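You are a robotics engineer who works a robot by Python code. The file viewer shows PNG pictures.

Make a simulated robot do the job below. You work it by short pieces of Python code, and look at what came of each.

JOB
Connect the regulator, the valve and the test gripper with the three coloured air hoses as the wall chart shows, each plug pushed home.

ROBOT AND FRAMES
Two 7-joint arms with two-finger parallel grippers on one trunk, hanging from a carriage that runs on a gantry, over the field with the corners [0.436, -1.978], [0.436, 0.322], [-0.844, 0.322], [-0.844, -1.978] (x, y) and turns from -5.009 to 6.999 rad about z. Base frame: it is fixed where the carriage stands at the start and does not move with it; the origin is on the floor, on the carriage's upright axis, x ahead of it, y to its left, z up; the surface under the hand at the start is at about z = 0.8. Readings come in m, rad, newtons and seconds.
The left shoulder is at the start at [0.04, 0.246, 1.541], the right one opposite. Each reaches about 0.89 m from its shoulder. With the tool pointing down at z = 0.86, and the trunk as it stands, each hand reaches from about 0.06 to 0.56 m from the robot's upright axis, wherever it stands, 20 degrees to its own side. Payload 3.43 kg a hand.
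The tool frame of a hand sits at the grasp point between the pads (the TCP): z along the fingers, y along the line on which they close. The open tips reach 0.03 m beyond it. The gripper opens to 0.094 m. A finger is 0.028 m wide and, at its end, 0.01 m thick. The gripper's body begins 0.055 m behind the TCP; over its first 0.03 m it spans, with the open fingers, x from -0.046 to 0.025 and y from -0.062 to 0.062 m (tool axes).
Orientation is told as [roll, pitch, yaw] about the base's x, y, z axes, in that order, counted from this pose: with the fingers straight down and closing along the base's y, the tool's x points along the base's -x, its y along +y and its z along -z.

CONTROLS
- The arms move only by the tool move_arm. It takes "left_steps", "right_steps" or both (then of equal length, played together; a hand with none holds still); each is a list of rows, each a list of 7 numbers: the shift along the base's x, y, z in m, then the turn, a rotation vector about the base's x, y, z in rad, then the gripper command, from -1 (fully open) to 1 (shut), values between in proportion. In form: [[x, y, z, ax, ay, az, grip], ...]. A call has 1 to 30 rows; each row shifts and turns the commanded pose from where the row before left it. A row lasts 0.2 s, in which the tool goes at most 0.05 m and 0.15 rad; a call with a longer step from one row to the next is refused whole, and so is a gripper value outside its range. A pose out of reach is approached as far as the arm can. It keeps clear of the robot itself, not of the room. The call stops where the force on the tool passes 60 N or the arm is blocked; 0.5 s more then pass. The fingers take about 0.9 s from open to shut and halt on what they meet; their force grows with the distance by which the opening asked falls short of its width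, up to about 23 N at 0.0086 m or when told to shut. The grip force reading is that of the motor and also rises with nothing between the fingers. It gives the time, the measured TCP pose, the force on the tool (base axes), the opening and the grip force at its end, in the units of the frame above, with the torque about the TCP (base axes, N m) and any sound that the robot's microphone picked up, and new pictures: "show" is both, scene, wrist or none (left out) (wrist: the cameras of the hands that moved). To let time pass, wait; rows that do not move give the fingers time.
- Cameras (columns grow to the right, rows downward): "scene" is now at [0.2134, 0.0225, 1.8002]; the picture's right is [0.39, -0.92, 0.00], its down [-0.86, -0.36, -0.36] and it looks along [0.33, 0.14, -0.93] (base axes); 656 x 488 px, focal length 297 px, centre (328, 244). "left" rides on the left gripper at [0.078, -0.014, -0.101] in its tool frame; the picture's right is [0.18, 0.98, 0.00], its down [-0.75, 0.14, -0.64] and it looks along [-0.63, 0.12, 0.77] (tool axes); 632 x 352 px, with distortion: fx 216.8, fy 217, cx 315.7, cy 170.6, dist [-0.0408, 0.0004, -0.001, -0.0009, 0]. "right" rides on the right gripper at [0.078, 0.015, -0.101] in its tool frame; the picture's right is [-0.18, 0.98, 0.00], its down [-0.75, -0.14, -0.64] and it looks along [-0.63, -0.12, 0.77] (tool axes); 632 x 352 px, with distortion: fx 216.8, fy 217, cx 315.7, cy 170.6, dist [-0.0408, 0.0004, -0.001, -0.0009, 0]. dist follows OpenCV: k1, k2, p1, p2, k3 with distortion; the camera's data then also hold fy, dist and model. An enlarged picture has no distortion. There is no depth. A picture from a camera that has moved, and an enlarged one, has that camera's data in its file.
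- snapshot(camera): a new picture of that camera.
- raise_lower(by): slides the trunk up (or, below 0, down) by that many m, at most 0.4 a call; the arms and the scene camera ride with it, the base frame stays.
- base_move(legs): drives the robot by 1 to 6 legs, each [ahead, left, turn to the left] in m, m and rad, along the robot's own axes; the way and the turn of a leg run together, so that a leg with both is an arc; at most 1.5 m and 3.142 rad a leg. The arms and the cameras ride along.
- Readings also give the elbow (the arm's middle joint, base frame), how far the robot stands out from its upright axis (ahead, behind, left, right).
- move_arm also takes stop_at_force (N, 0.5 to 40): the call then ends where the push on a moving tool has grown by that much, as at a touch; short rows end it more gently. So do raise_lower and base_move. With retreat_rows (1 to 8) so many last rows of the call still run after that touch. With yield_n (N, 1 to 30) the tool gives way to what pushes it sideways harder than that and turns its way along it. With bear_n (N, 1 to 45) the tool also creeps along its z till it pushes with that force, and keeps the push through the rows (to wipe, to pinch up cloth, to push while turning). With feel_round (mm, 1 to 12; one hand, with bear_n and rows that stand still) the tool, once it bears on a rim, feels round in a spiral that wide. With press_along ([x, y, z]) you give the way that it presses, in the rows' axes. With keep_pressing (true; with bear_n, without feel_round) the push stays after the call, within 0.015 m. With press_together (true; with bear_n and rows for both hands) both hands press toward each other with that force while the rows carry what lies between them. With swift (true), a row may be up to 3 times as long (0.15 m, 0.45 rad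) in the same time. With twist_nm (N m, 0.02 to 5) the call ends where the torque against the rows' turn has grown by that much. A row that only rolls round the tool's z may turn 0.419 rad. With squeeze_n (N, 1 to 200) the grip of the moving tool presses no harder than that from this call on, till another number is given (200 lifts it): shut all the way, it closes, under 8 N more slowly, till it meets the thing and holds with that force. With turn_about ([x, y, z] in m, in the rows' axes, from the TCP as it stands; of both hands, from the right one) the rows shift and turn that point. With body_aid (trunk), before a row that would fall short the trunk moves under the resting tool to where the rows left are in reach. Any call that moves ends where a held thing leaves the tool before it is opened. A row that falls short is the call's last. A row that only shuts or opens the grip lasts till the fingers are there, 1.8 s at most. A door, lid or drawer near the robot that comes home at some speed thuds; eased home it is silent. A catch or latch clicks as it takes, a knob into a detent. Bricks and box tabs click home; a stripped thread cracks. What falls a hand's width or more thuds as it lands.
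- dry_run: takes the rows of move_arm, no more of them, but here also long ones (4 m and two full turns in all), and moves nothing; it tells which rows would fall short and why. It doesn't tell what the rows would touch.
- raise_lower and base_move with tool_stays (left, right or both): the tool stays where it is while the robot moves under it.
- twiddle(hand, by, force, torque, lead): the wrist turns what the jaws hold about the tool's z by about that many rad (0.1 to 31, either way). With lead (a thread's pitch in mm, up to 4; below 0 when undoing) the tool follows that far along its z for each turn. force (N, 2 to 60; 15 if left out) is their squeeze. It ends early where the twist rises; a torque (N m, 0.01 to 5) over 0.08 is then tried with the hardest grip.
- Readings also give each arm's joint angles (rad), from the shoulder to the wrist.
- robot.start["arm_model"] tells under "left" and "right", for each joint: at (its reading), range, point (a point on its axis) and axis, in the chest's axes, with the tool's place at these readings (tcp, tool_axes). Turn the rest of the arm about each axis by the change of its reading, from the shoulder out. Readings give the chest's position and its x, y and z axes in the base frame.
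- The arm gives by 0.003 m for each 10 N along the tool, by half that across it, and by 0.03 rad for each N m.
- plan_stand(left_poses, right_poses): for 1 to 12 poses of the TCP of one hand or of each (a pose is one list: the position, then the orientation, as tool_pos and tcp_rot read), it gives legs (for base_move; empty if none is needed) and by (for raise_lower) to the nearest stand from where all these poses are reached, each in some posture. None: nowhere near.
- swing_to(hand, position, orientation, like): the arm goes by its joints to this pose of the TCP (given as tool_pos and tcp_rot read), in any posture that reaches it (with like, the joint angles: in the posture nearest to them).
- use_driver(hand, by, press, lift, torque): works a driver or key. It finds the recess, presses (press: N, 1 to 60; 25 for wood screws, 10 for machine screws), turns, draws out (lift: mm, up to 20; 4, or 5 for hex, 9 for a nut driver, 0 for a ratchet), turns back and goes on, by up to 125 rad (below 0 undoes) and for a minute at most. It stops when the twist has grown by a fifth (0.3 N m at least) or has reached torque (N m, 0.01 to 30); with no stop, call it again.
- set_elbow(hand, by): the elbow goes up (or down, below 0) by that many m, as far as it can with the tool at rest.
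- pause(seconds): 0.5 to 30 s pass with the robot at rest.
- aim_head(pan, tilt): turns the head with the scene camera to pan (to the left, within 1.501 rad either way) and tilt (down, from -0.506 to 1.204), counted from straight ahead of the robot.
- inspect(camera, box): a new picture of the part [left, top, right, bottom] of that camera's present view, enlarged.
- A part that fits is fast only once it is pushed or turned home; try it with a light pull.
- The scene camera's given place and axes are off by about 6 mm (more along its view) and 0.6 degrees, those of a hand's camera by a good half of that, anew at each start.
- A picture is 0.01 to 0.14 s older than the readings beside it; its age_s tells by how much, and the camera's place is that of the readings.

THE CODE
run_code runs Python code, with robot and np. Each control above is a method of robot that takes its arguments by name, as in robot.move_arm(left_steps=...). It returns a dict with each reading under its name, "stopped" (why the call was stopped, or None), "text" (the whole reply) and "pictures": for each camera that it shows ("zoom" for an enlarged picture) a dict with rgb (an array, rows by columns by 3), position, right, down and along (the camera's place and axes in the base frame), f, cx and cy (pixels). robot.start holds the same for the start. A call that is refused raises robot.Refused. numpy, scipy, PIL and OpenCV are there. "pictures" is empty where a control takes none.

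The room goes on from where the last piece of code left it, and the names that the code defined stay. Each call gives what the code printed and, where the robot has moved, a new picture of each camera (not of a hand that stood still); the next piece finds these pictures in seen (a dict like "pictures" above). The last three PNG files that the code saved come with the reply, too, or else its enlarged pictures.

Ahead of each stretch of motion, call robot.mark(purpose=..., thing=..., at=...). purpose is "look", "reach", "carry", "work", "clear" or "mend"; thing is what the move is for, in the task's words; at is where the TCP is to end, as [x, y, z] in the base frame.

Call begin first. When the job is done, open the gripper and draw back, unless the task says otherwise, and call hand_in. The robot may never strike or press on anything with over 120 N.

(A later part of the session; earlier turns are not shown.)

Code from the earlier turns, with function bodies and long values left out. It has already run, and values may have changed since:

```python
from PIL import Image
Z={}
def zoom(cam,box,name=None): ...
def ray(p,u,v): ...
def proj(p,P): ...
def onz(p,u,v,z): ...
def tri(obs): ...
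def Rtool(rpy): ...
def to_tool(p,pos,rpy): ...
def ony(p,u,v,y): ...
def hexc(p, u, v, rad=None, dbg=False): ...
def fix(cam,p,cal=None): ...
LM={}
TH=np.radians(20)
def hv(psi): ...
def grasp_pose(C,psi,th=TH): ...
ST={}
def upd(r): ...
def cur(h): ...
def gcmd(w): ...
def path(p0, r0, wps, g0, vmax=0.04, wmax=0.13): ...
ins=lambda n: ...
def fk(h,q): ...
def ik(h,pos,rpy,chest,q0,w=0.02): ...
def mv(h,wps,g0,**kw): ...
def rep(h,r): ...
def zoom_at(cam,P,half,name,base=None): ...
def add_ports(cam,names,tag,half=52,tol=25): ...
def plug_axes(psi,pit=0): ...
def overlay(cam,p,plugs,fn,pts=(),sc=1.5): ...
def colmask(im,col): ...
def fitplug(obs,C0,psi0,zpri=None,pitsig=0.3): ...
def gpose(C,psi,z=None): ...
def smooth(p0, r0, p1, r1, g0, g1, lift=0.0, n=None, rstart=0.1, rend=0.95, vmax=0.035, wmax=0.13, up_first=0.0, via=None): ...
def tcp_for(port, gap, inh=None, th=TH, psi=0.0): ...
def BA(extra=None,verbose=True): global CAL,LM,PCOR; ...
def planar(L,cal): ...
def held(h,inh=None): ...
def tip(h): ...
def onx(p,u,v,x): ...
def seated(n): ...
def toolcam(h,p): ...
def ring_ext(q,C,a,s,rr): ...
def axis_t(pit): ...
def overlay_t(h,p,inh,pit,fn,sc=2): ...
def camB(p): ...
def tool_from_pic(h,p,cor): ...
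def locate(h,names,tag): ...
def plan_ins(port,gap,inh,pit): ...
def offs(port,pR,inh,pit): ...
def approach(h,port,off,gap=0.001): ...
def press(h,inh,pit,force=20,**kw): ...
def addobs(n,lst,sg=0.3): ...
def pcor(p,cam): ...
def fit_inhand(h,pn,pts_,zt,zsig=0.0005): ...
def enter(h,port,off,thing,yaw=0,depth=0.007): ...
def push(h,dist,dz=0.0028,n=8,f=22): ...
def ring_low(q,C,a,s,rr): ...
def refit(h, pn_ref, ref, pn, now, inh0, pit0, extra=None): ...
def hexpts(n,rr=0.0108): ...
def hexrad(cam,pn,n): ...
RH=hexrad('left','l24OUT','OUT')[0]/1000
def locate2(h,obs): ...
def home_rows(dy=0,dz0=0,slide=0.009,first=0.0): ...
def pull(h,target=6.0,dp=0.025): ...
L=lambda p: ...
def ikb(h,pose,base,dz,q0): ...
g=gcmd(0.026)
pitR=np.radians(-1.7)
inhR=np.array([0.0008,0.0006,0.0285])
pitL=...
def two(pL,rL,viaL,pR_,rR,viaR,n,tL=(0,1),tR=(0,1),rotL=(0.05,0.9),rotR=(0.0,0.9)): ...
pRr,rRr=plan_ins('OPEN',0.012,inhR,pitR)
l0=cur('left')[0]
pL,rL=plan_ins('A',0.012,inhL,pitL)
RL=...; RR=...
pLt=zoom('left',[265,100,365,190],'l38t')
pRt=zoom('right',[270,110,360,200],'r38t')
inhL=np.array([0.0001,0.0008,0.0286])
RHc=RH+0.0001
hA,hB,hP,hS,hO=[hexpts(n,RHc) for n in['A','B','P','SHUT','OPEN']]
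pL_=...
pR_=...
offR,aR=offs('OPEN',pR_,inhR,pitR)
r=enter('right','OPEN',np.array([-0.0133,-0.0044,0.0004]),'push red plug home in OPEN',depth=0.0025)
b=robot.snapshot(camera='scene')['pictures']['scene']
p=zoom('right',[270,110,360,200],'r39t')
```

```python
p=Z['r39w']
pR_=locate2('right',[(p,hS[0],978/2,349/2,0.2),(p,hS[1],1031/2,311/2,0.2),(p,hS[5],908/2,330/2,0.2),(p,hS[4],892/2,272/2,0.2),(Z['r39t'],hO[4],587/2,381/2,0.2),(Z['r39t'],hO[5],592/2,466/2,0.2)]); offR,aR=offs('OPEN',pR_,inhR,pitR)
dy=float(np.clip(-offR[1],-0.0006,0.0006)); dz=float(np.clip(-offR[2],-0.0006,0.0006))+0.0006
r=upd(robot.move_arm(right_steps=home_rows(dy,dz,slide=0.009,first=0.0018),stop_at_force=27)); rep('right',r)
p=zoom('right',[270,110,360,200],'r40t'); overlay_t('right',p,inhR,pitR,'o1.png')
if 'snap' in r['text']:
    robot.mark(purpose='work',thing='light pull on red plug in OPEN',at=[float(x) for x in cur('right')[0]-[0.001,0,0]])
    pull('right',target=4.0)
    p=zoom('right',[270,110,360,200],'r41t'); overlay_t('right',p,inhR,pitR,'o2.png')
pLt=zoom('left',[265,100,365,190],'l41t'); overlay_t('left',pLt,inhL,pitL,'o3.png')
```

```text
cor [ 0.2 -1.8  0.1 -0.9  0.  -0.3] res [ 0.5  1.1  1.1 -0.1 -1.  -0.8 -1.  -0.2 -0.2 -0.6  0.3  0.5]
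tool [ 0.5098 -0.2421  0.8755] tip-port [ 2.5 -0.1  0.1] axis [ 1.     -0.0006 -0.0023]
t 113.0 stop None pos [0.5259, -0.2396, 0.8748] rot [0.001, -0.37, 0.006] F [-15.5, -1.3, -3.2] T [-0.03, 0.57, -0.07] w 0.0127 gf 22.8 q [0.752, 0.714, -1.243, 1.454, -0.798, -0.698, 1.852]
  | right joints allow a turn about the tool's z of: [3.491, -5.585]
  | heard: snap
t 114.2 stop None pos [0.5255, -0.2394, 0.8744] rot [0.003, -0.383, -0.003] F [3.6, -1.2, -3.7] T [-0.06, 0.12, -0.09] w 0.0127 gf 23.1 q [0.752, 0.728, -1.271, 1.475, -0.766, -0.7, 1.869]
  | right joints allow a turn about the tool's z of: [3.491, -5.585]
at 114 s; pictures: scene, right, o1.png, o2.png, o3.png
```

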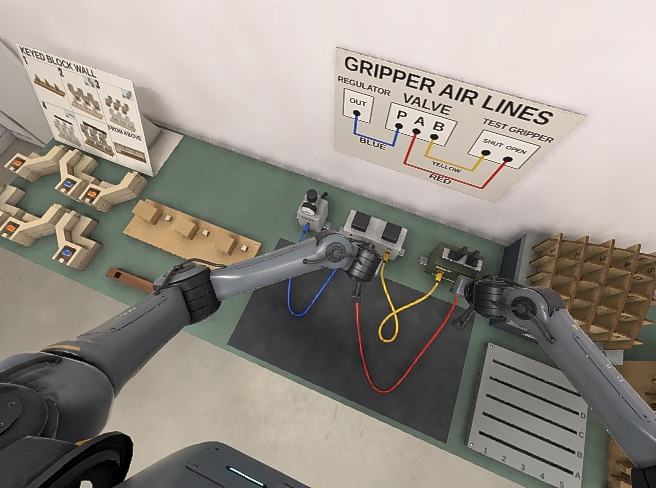

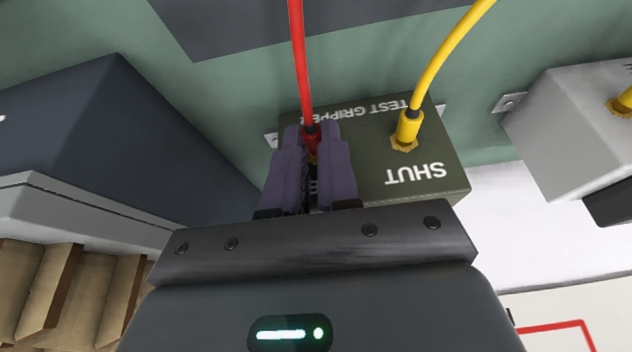

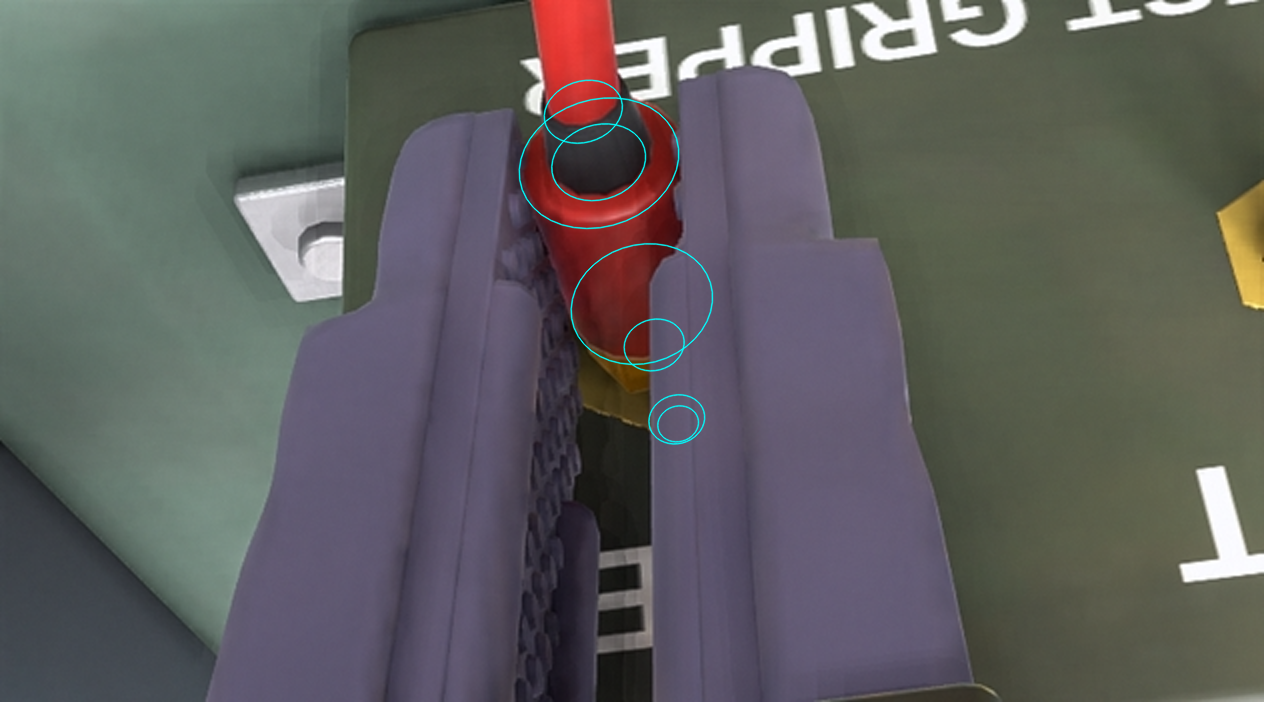

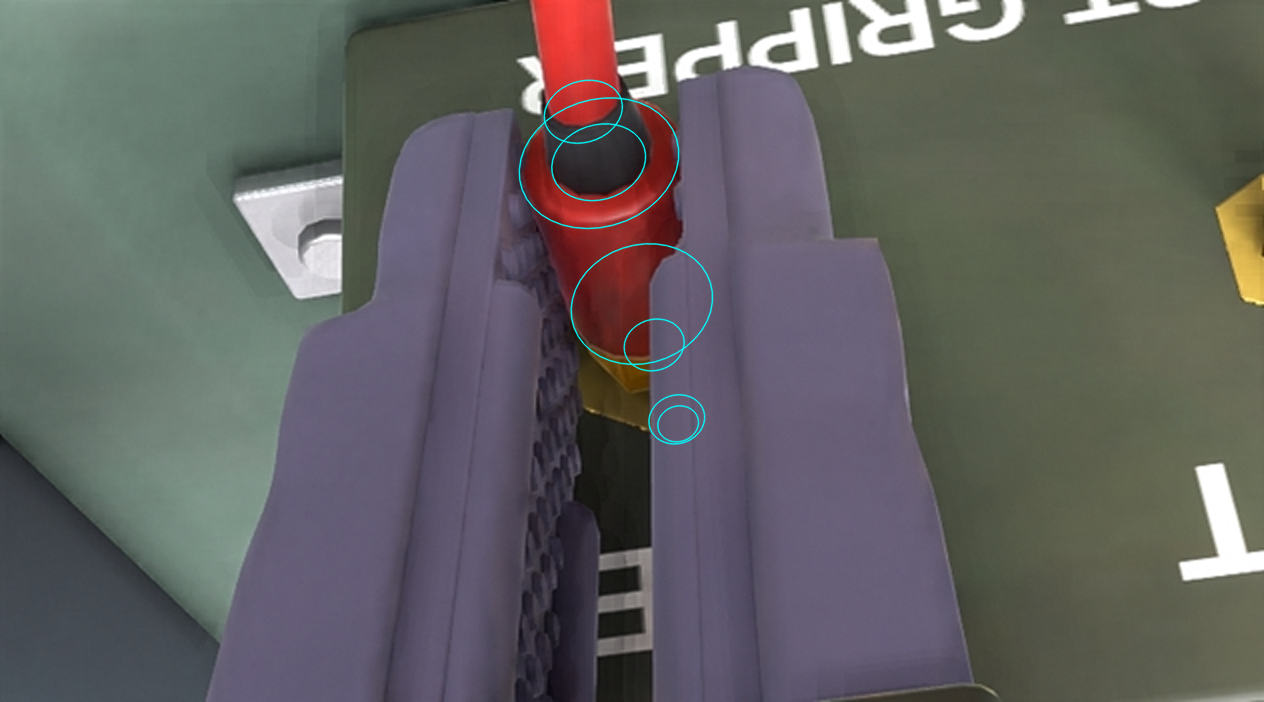

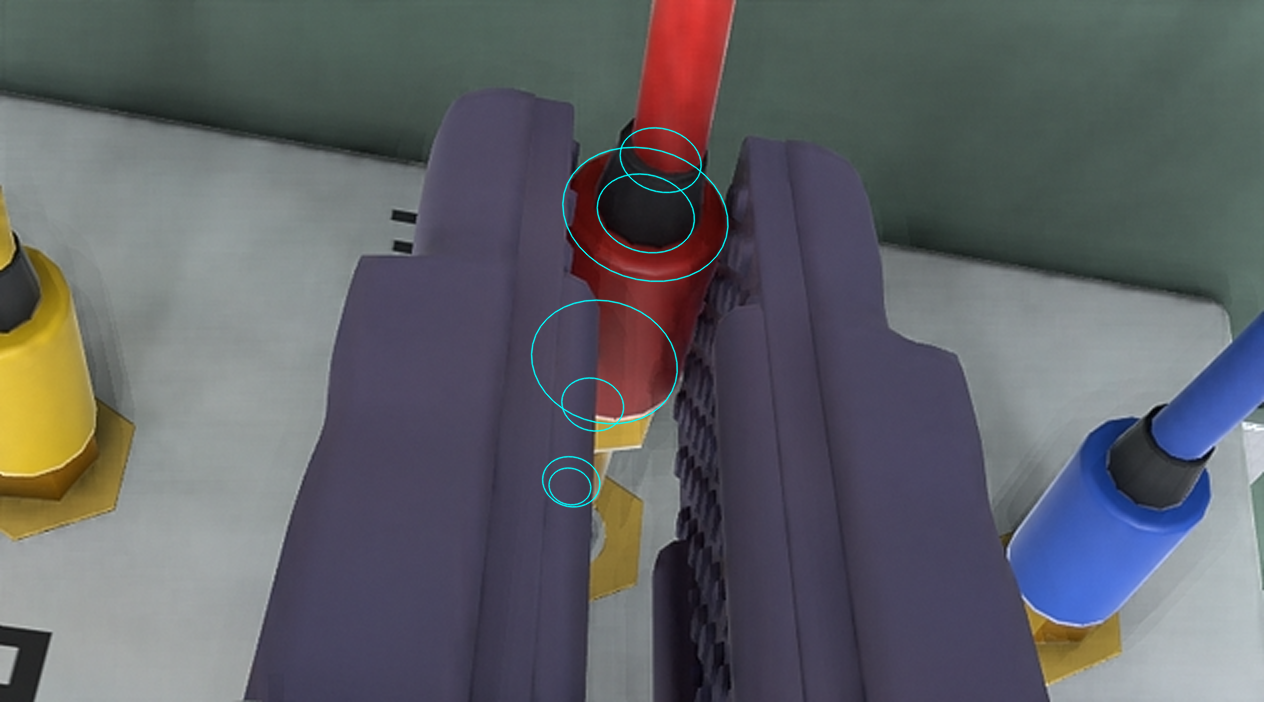

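```python
endR=np.array([0.39,-0.25,1.02])
robot.mark(purpose='clear',thing='red plug in OPEN',at=[float(x) for x in endR])
r=upd(robot.move_arm(right_steps=[[0.001,0,-0.0003,0,0,0,g],[0,0,0,0,0,0,g]])); rep('right',r)
p0,r0=cur('right'); rows=smooth(p0,r0,endR,[0,-TH,0.3],g,g,via=[p0+[-0.025,0,0.08]],vmax=0.035,rstart=0.35,rend=1)
for i,w in enumerate(rows): w[6]=float(g+(-1-g)*np.clip((i-1)/(len(rows)-2),0,1))
r=upd(robot.move_arm(right_steps=rows)); rep('right',r)
pLt=zoom('left',[265,100,365,190],'l42t'); overlay_t('left',pLt,inhL,pitL,'o1.png')
b=robot.snapshot(camera='scene')['pictures']['scene']; p=zoom_at('scene',(LM['OPEN']+LM['SHUT'])/2,30,'s42',b); overlay('scene',p,[seated('OPEN'),seated('SHUT')],'o2.png')
b=robot.snapshot(camera='right')['pictures']['right']; p=zoom_at('right',LM['A']-[0.025,0,0],30,'r42',b); Image.fromarray(p['rgb']).save('o3.png')
```

```text
t 115.1 stop None pos [0.5232, -0.2405, 0.8738] rot [0.005, -0.383, -0.003] F [0.0, -0.3, -0.9] T [0.0, 0.01, 0.0] w 0.0257 gf 0.0 q [0.75, 0.728, -1.271, 1.475, -0.763, -0.7, 1.866]
  | right joints allow a turn about the tool's z of: [3.491, -5.585]
t 117.2 stop None pos [0.39, -0.2519, 1.0199] rot [0.004, -0.344, 0.299] F [0.0, -0.9, -0.9] T [-0.01, -0.02, 0.03] w 0.094 gf 0.0 q [0.771, 1.105, -1.143, 2.201, -1.189, -0.646, 2.105]
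  | right joints allow a turn about the tool's z of: [0.873, -5.061]
at 117 s; pictures: scene, right, o1.png, o2.png, o3.png
```

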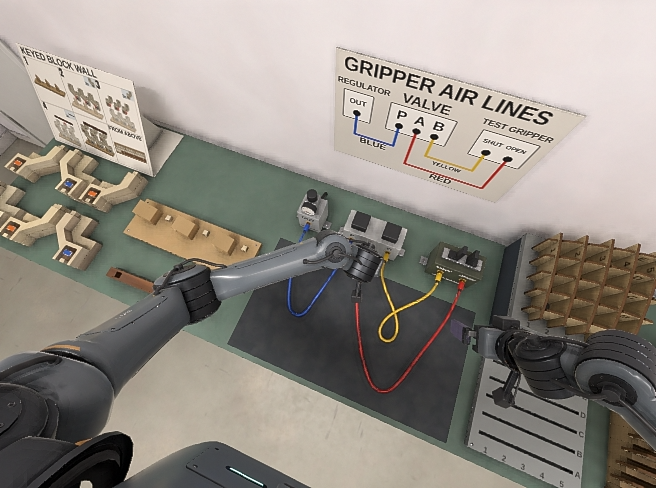

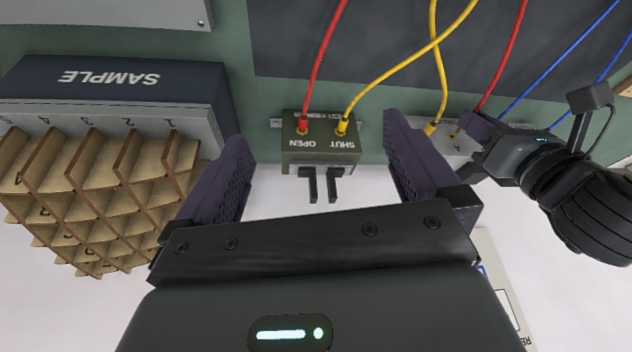

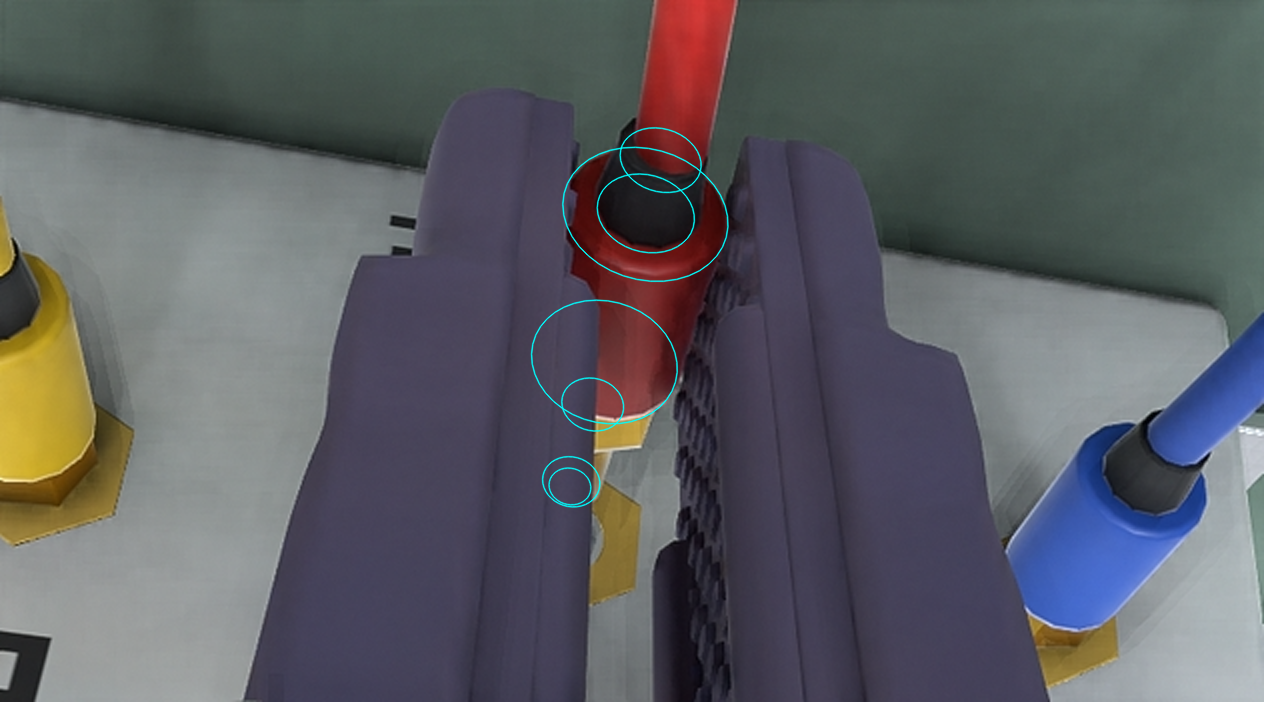

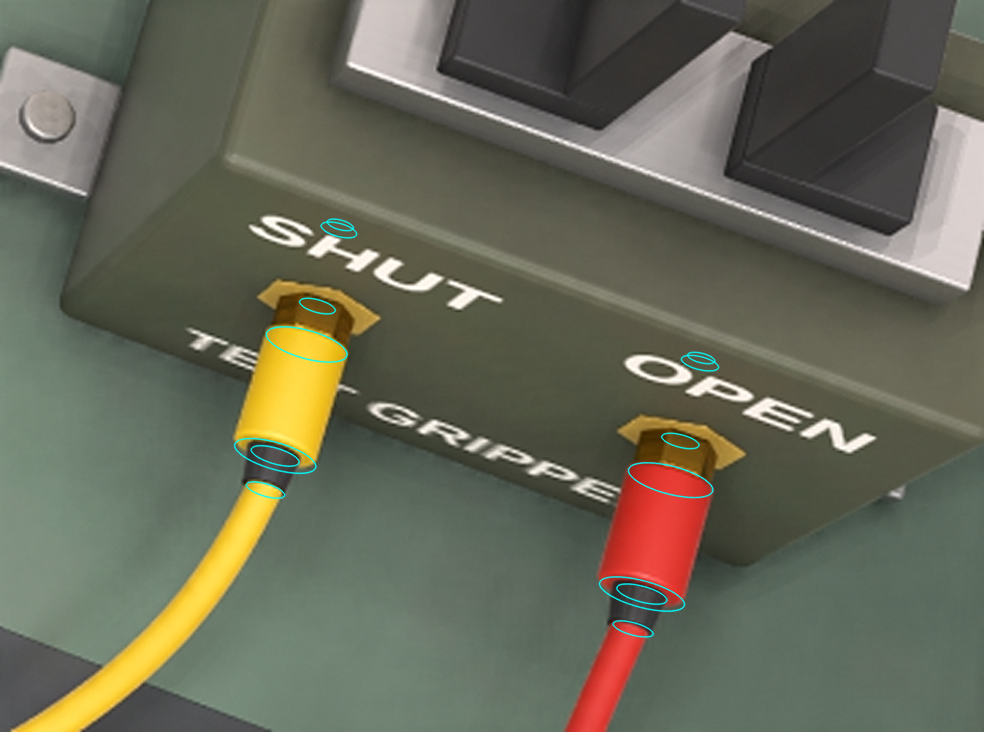

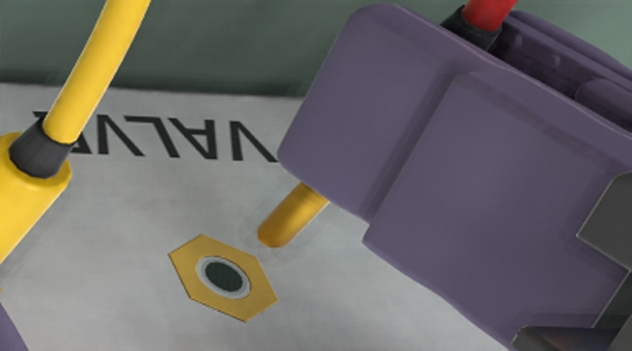

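```python
p=Z['l42t']
pL_=locate2('left',[(p,hA[2],640/2,504/2,0.2),(p,hA[1],634/2,589/2,0.2),(p,hB[2],134/2,431/2,0.2),(p,hB[1],113/2,515/2,0.2),(p,hB[0],15/2,545/2,0.2),(p,hP[1],1117/2,656/2,0.25)]); offL,aL=offs('A',pL_,inhL,pitL)
q=fix('right',Z['r42']); uu,vv,_,_=hexc(Z['r42'],223,277); sh=np.array([uu,vv])-proj(q,LM['A'])
tp=pL_[0]+pL_[1]@(inhL+0.0312*axis_t(pitL)); print('pred tip centre',proj(q,tp)+sh,'seen (273,234)')
J=np.array([(proj(q,tp+ax*1e-3)-proj(q,tp)) for ax in np.eye(3)]).T; print(J)
e=np.array([273,234])-(proj(q,tp)+sh); P0=np.diag([1.0,0.3,0.5])**2; dmm=P0@J.T@np.linalg.inv(J@P0@J.T+np.eye(2)*1.5**2)@e; print('update mm',dmm)
off=offL+dmm*1e-3-[0,0,0.0004]; print(off)
if np.abs(dmm[1:]).max()<1.0:
    r=enter('left','A',off,'push red plug home in A',depth=0.0025)
    pLt=zoom('left',[265,100,365,190],'l43t'); overlay_t('left',pLt,inhL,pitL,'o1.png')
    b=robot.snapshot(camera='right')['pictures']['right']; p=zoom_at('right',LM['A']-[0.025,0,0],30,'r43',b); Image.fromarray(p['rgb']).save('o3.png')
```

```text
cor [ 0.5 -2.1 -0.1 -0.8 -0.2 -1.1] res [ 0.2  0.  -0.  -0.5  0.8 -0.9  0.7 -0.1 -2.1  1.1  0.2  0.3]
tool [0.4946 0.0353 0.876 ] tip-port [-12.3  -0.1   0.8] axis [ 1.      0.0015 -0.0008]
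pred tip centre [280.9033 226.2425] seen (273,234)
[[-3.867   5.0017  2.2541]
 [ 3.7344  0.2065  4.281 ]]
update mm [ 1.8221 -0.1076  0.1066]
[-0.0105 -0.0002  0.0005]
t 119.2 stop None pos [0.5075, 0.0374, 0.8733] rot [0.004, -0.377, 0.0] F [0.0, 0.2, 0.2] T [-0.01, 0.0, 0.02] w 0.0128 gf 23.1 q [0.552, 0.244, -1.004, 1.337, -0.698, -1.136, 1.648]
  | left joints allow a turn about the tool's z of: [6.109, -3.142]
at 119 s; pictures: scene, left, o1.png, o3.png
```

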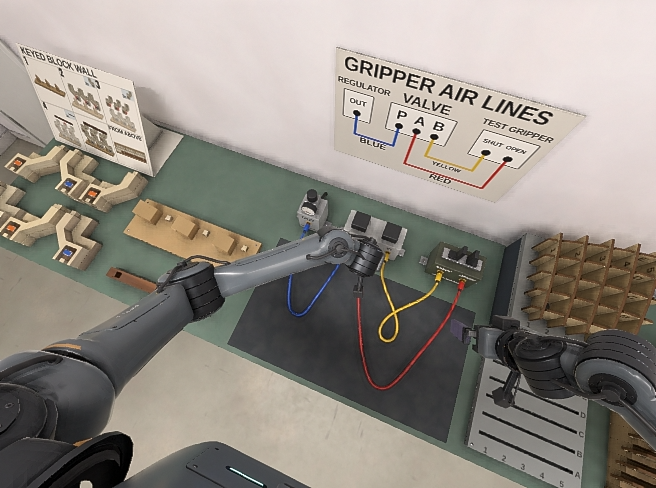

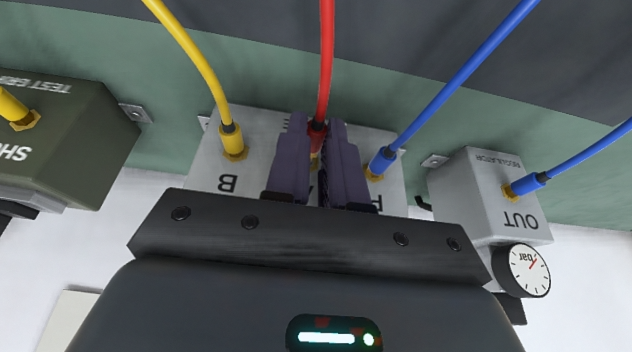

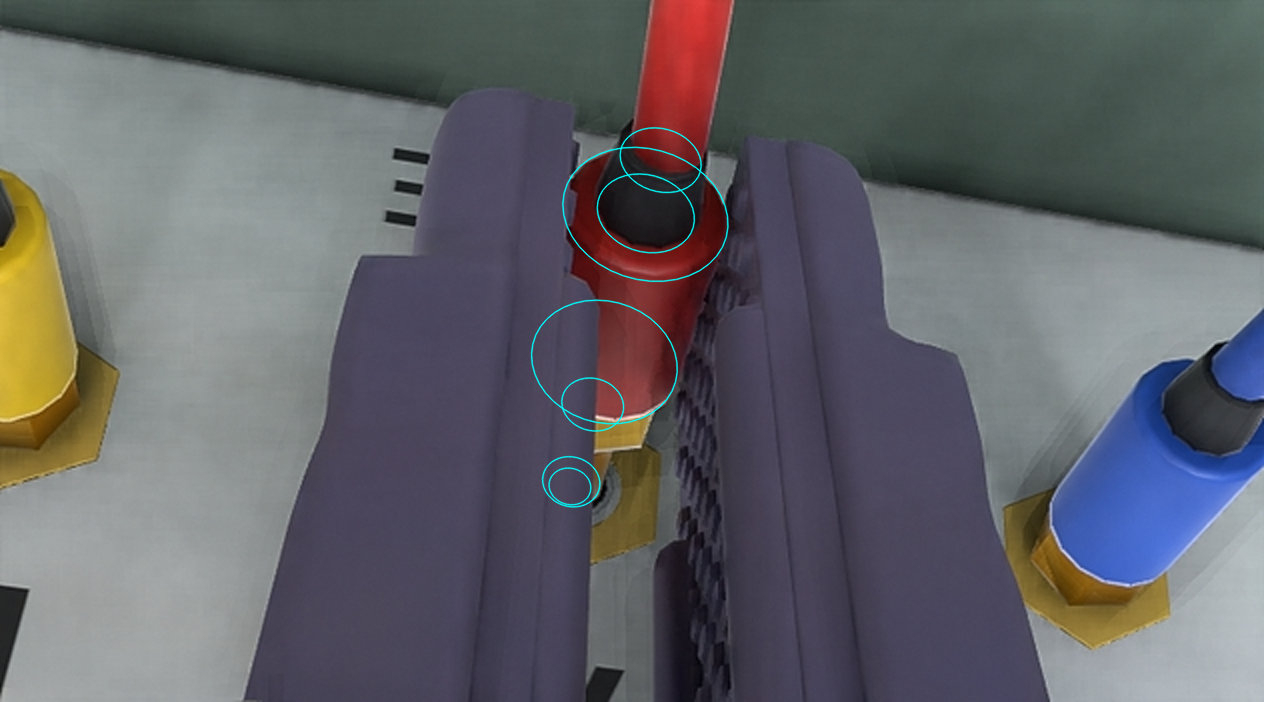

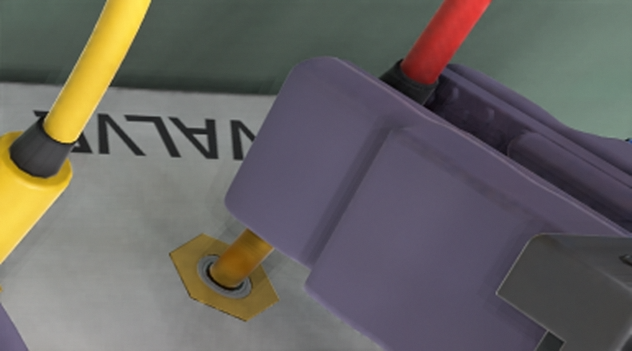

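```python
p=Z['l43t']
pL_=locate2('left',[(p,hA[2],659/2,453/2,0.2),(p,hA[1],654/2,542/2,0.2),(p,hB[2],119/2,371/2,0.2),(p,hB[1],97/2,461/2,0.2),(p,hP[1],1170/2,614/2,0.2),(p,hP[0],1092/2,648/2,0.2),(p,hP[4],1004/2,507/2,0.2)]); offL,aL=offs('A',pL_,inhL,pitL)
dy=float(np.clip(-offL[1],-0.0006,0.0006)); dz=float(np.clip(-offL[2],-0.0006,0.0006))+0.0004
r=upd(robot.move_arm(left_steps=home_rows(dy,dz,slide=0.010,first=0.002),stop_at_force=27)); rep('left',r)
p=zoom('left',[265,100,365,190],'l44t'); overlay_t('left',p,inhL,pitL,'o1.png')
if 'snap' in r['text']:
    robot.mark(purpose='work',thing='light pull on red plug in A',at=[float(x) for x in cur('left')[0]-[0.001,0,0]])
    pull('left',target=5.0)
    p=zoom('left',[265,100,365,190],'l45t'); overlay_t('left',p,inhL,pitL,'o2.png')
```

```text
cor [-1.5 -1.8  1.2 -0.7  0.7 -0.1] res [ 1.1 -0.2  0.3 -0.4  0.2  0.2 -0.5  0.1  0.8  1.2 -0.3  1.2 -1.9 -1.9]
tool [0.5083 0.0355 0.8747] tip-port [ 1.3  0.1 -0.6] axis [ 1.      0.0003 -0.0012]
t 122.0 stop None pos [0.5215, 0.036, 0.8753] rot [0.007, -0.37, -0.004] F [-19.8, -0.3, -0.7] T [-0.01, 0.62, 0.06] w 0.0128 gf 22.9 q [0.583, 0.215, -0.983, 1.269, -0.705, -1.114, 1.616]
  | left joints allow a turn about the tool's z of: [6.109, -2.967]
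  | heard: snap
t 123.3 stop None pos [0.521, 0.0361, 0.8748] rot [0.0, -0.385, 0.003] F [6.2, -0.4, 0.1] T [0.01, -0.03, -0.03] w 0.0128 gf 23.4 q [0.569, 0.232, -1.002, 1.299, -0.672, -1.114, 1.616]
  | left joints allow a turn about the tool's z of: [6.109, -2.967]
at 123 s; pictures: scene, left, o1.png, o2.png
```

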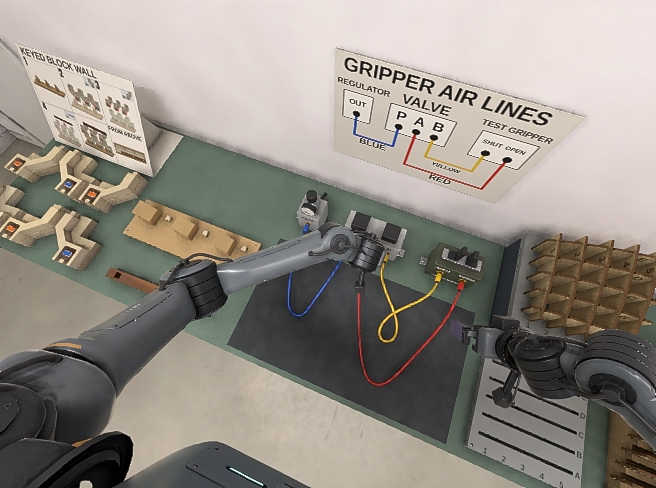

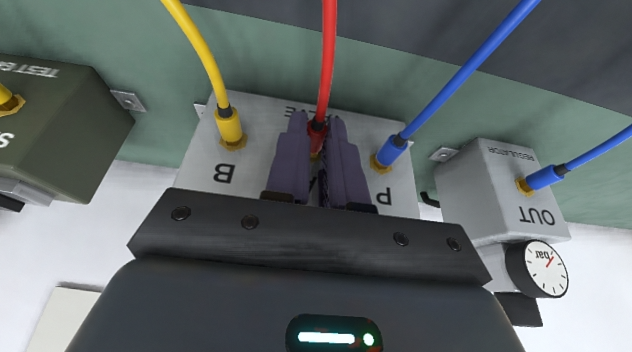

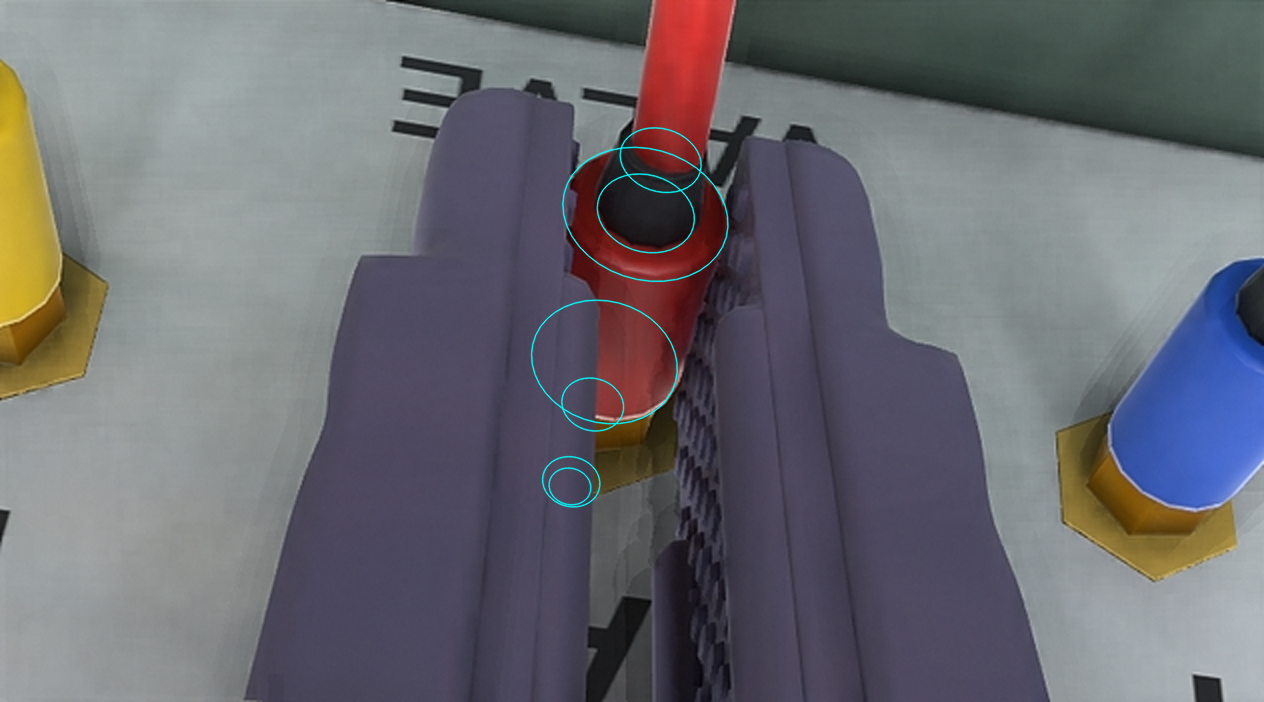

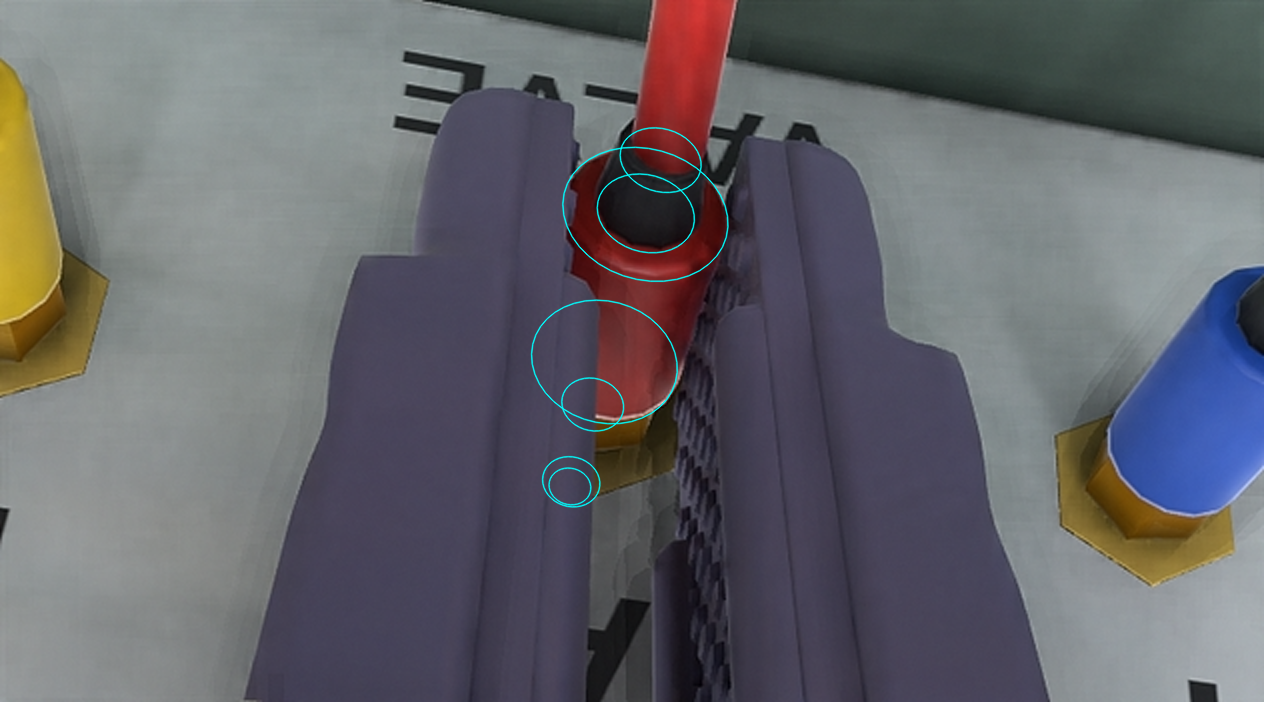

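```python
endL=np.array([0.36,0.22,1.04])
robot.mark(purpose='clear',thing='red plug in A',at=[float(x) for x in endL])
r=upd(robot.move_arm(left_steps=[[0.002,0,0.0007,0,0,0,g],[0,0,0,0,0,0,g]])); rep('left',r)
p0,r0=cur('left'); rows=smooth(p0,r0,endL,[0,-0.25,-0.2],g,g,via=[p0+[-0.025,0,0.1],p0+[-0.07,0.04,0.15]],vmax=0.04,rstart=0.35,rend=1)
for i,w in enumerate(rows): w[6]=float(g+(-1-g)*np.clip((i-2)/(len(rows)-3),0,1))
r=upd(robot.move_arm(left_steps=rows)); rep('left',r)
b=robot.snapshot(camera='scene')['pictures']['scene']
p=zoom_at('scene',LM['A']-[0.01,0,0],35,'sfV',b); overlay('scene',p,[seated('P'),seated('A'),seated('B')],'o1.png')
p=zoom('scene',[270,110,530,400],'sfAll'); Image.fromarray(p['rgb']).save('o2.png')
p=zoom_at('scene',LM['OUT']-[0.01,0,0],28,'sfO',b); overlay('scene',p,[seated('OUT')],'o3.png')
```

```text
t 124.3 stop None pos [0.5186, 0.0359, 0.874] rot [0.005, -0.374, 0.001] F [-0.5, 0.2, 0.4] T [-0.01, 0.01, -0.03] w 0.026 gf 0.1 q [0.565, 0.225, -0.988, 1.293, -0.691, -1.124, 1.618]
  | left joints allow a turn about the tool's z of: [6.109, -2.967]
t 127.6 stop None pos [0.3852, 0.1824, 1.0337] rot [0.001, -0.282, -0.155] F [0.3, -0.7, -0.4] T [0.01, 0.02, -0.04] w 0.0856 gf 0.0 q [-0.194, -0.199, 0.037, 2.251, -0.541, -1.805, 0.255]
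  | left hand out of reach, approached as far as the arm can: row 10 (row 10: the arm would meet the robot's body; short by 0.019 m and 0.017 rad)
  | left joints allow a turn about the tool's z of: [0.0, -3.142]
at 128 s; pictures: scene, left, o1.png, o2.png, o3.png
```

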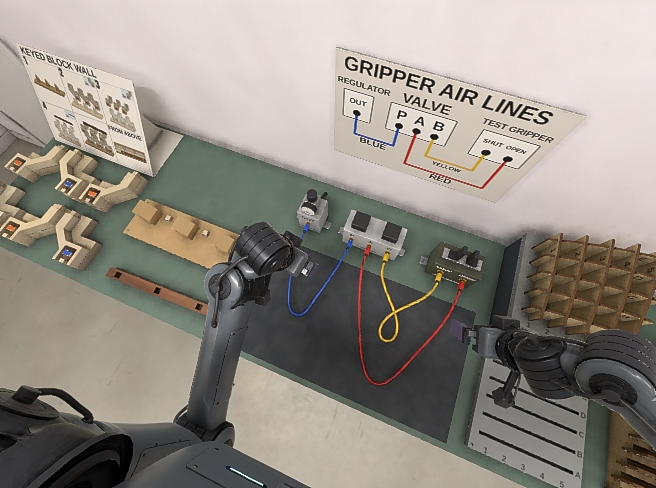

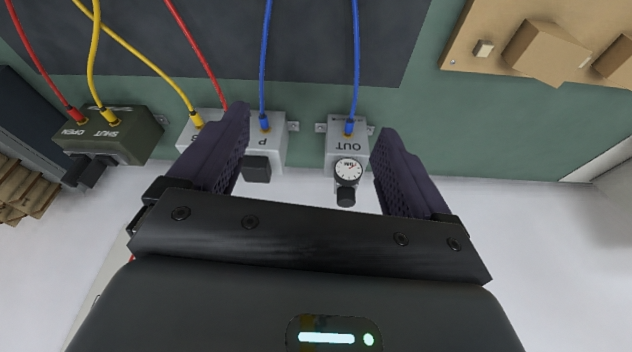

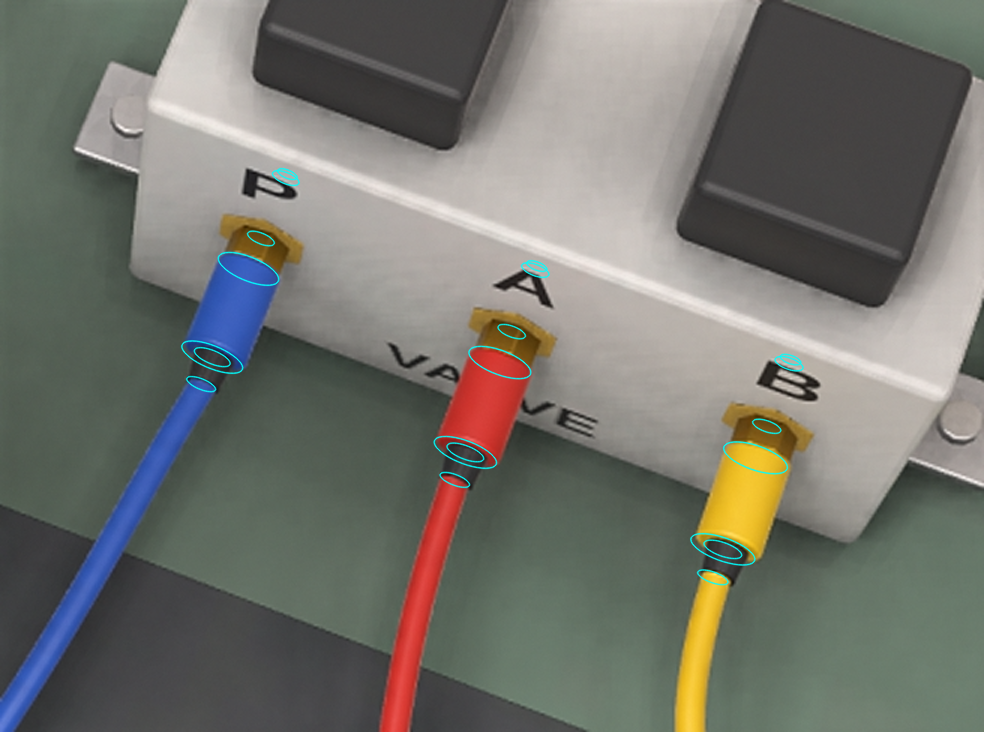

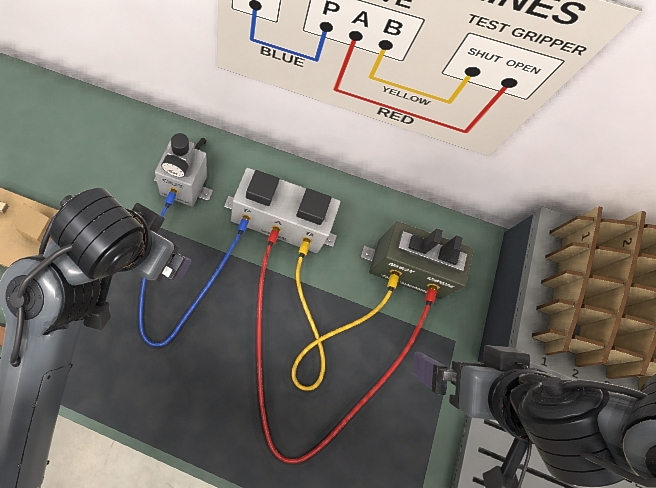

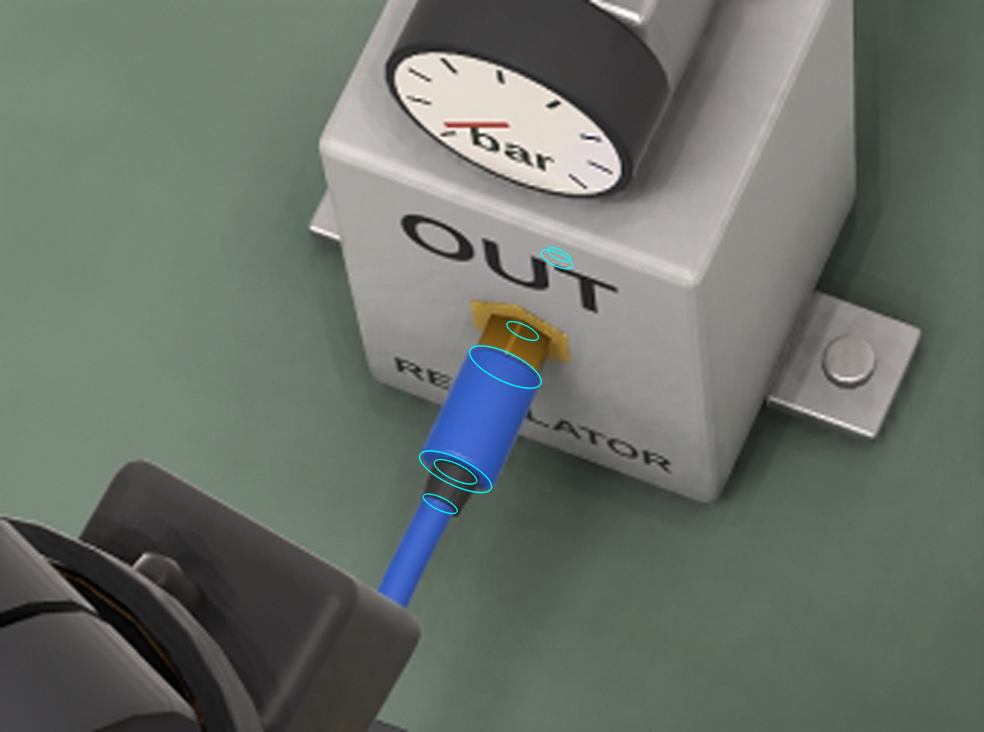

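```python
p=zoom_at('scene',(LM['OPEN']+LM['SHUT'])/2,30,'sfG',b); overlay('scene',p,[seated('OPEN'),seated('SHUT')],'o1.png')
print(ST['left_tool_pos'],ST['left_width'],ST['right_tool_pos'],ST['right_width'])
```

```text
[0.3852, 0.1824, 1.0337] 0.0856 [0.3903, -0.2496, 1.0196] 0.094
at 128 s; pictures: o1.png
```

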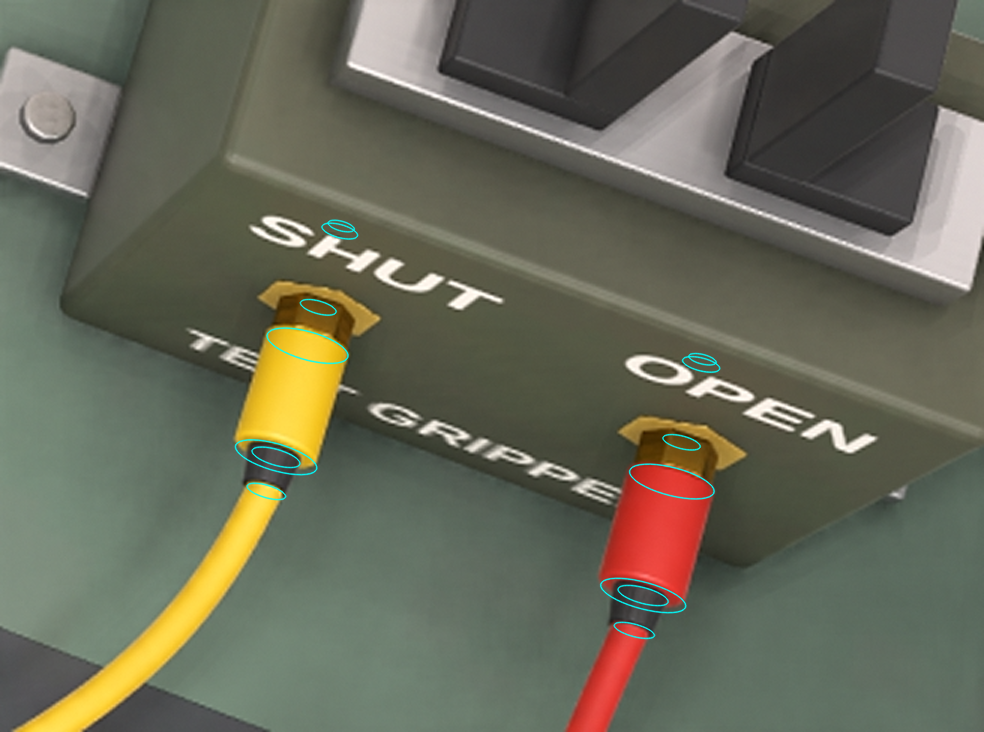

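Request:
hand_in()

```text
Handed in.
```

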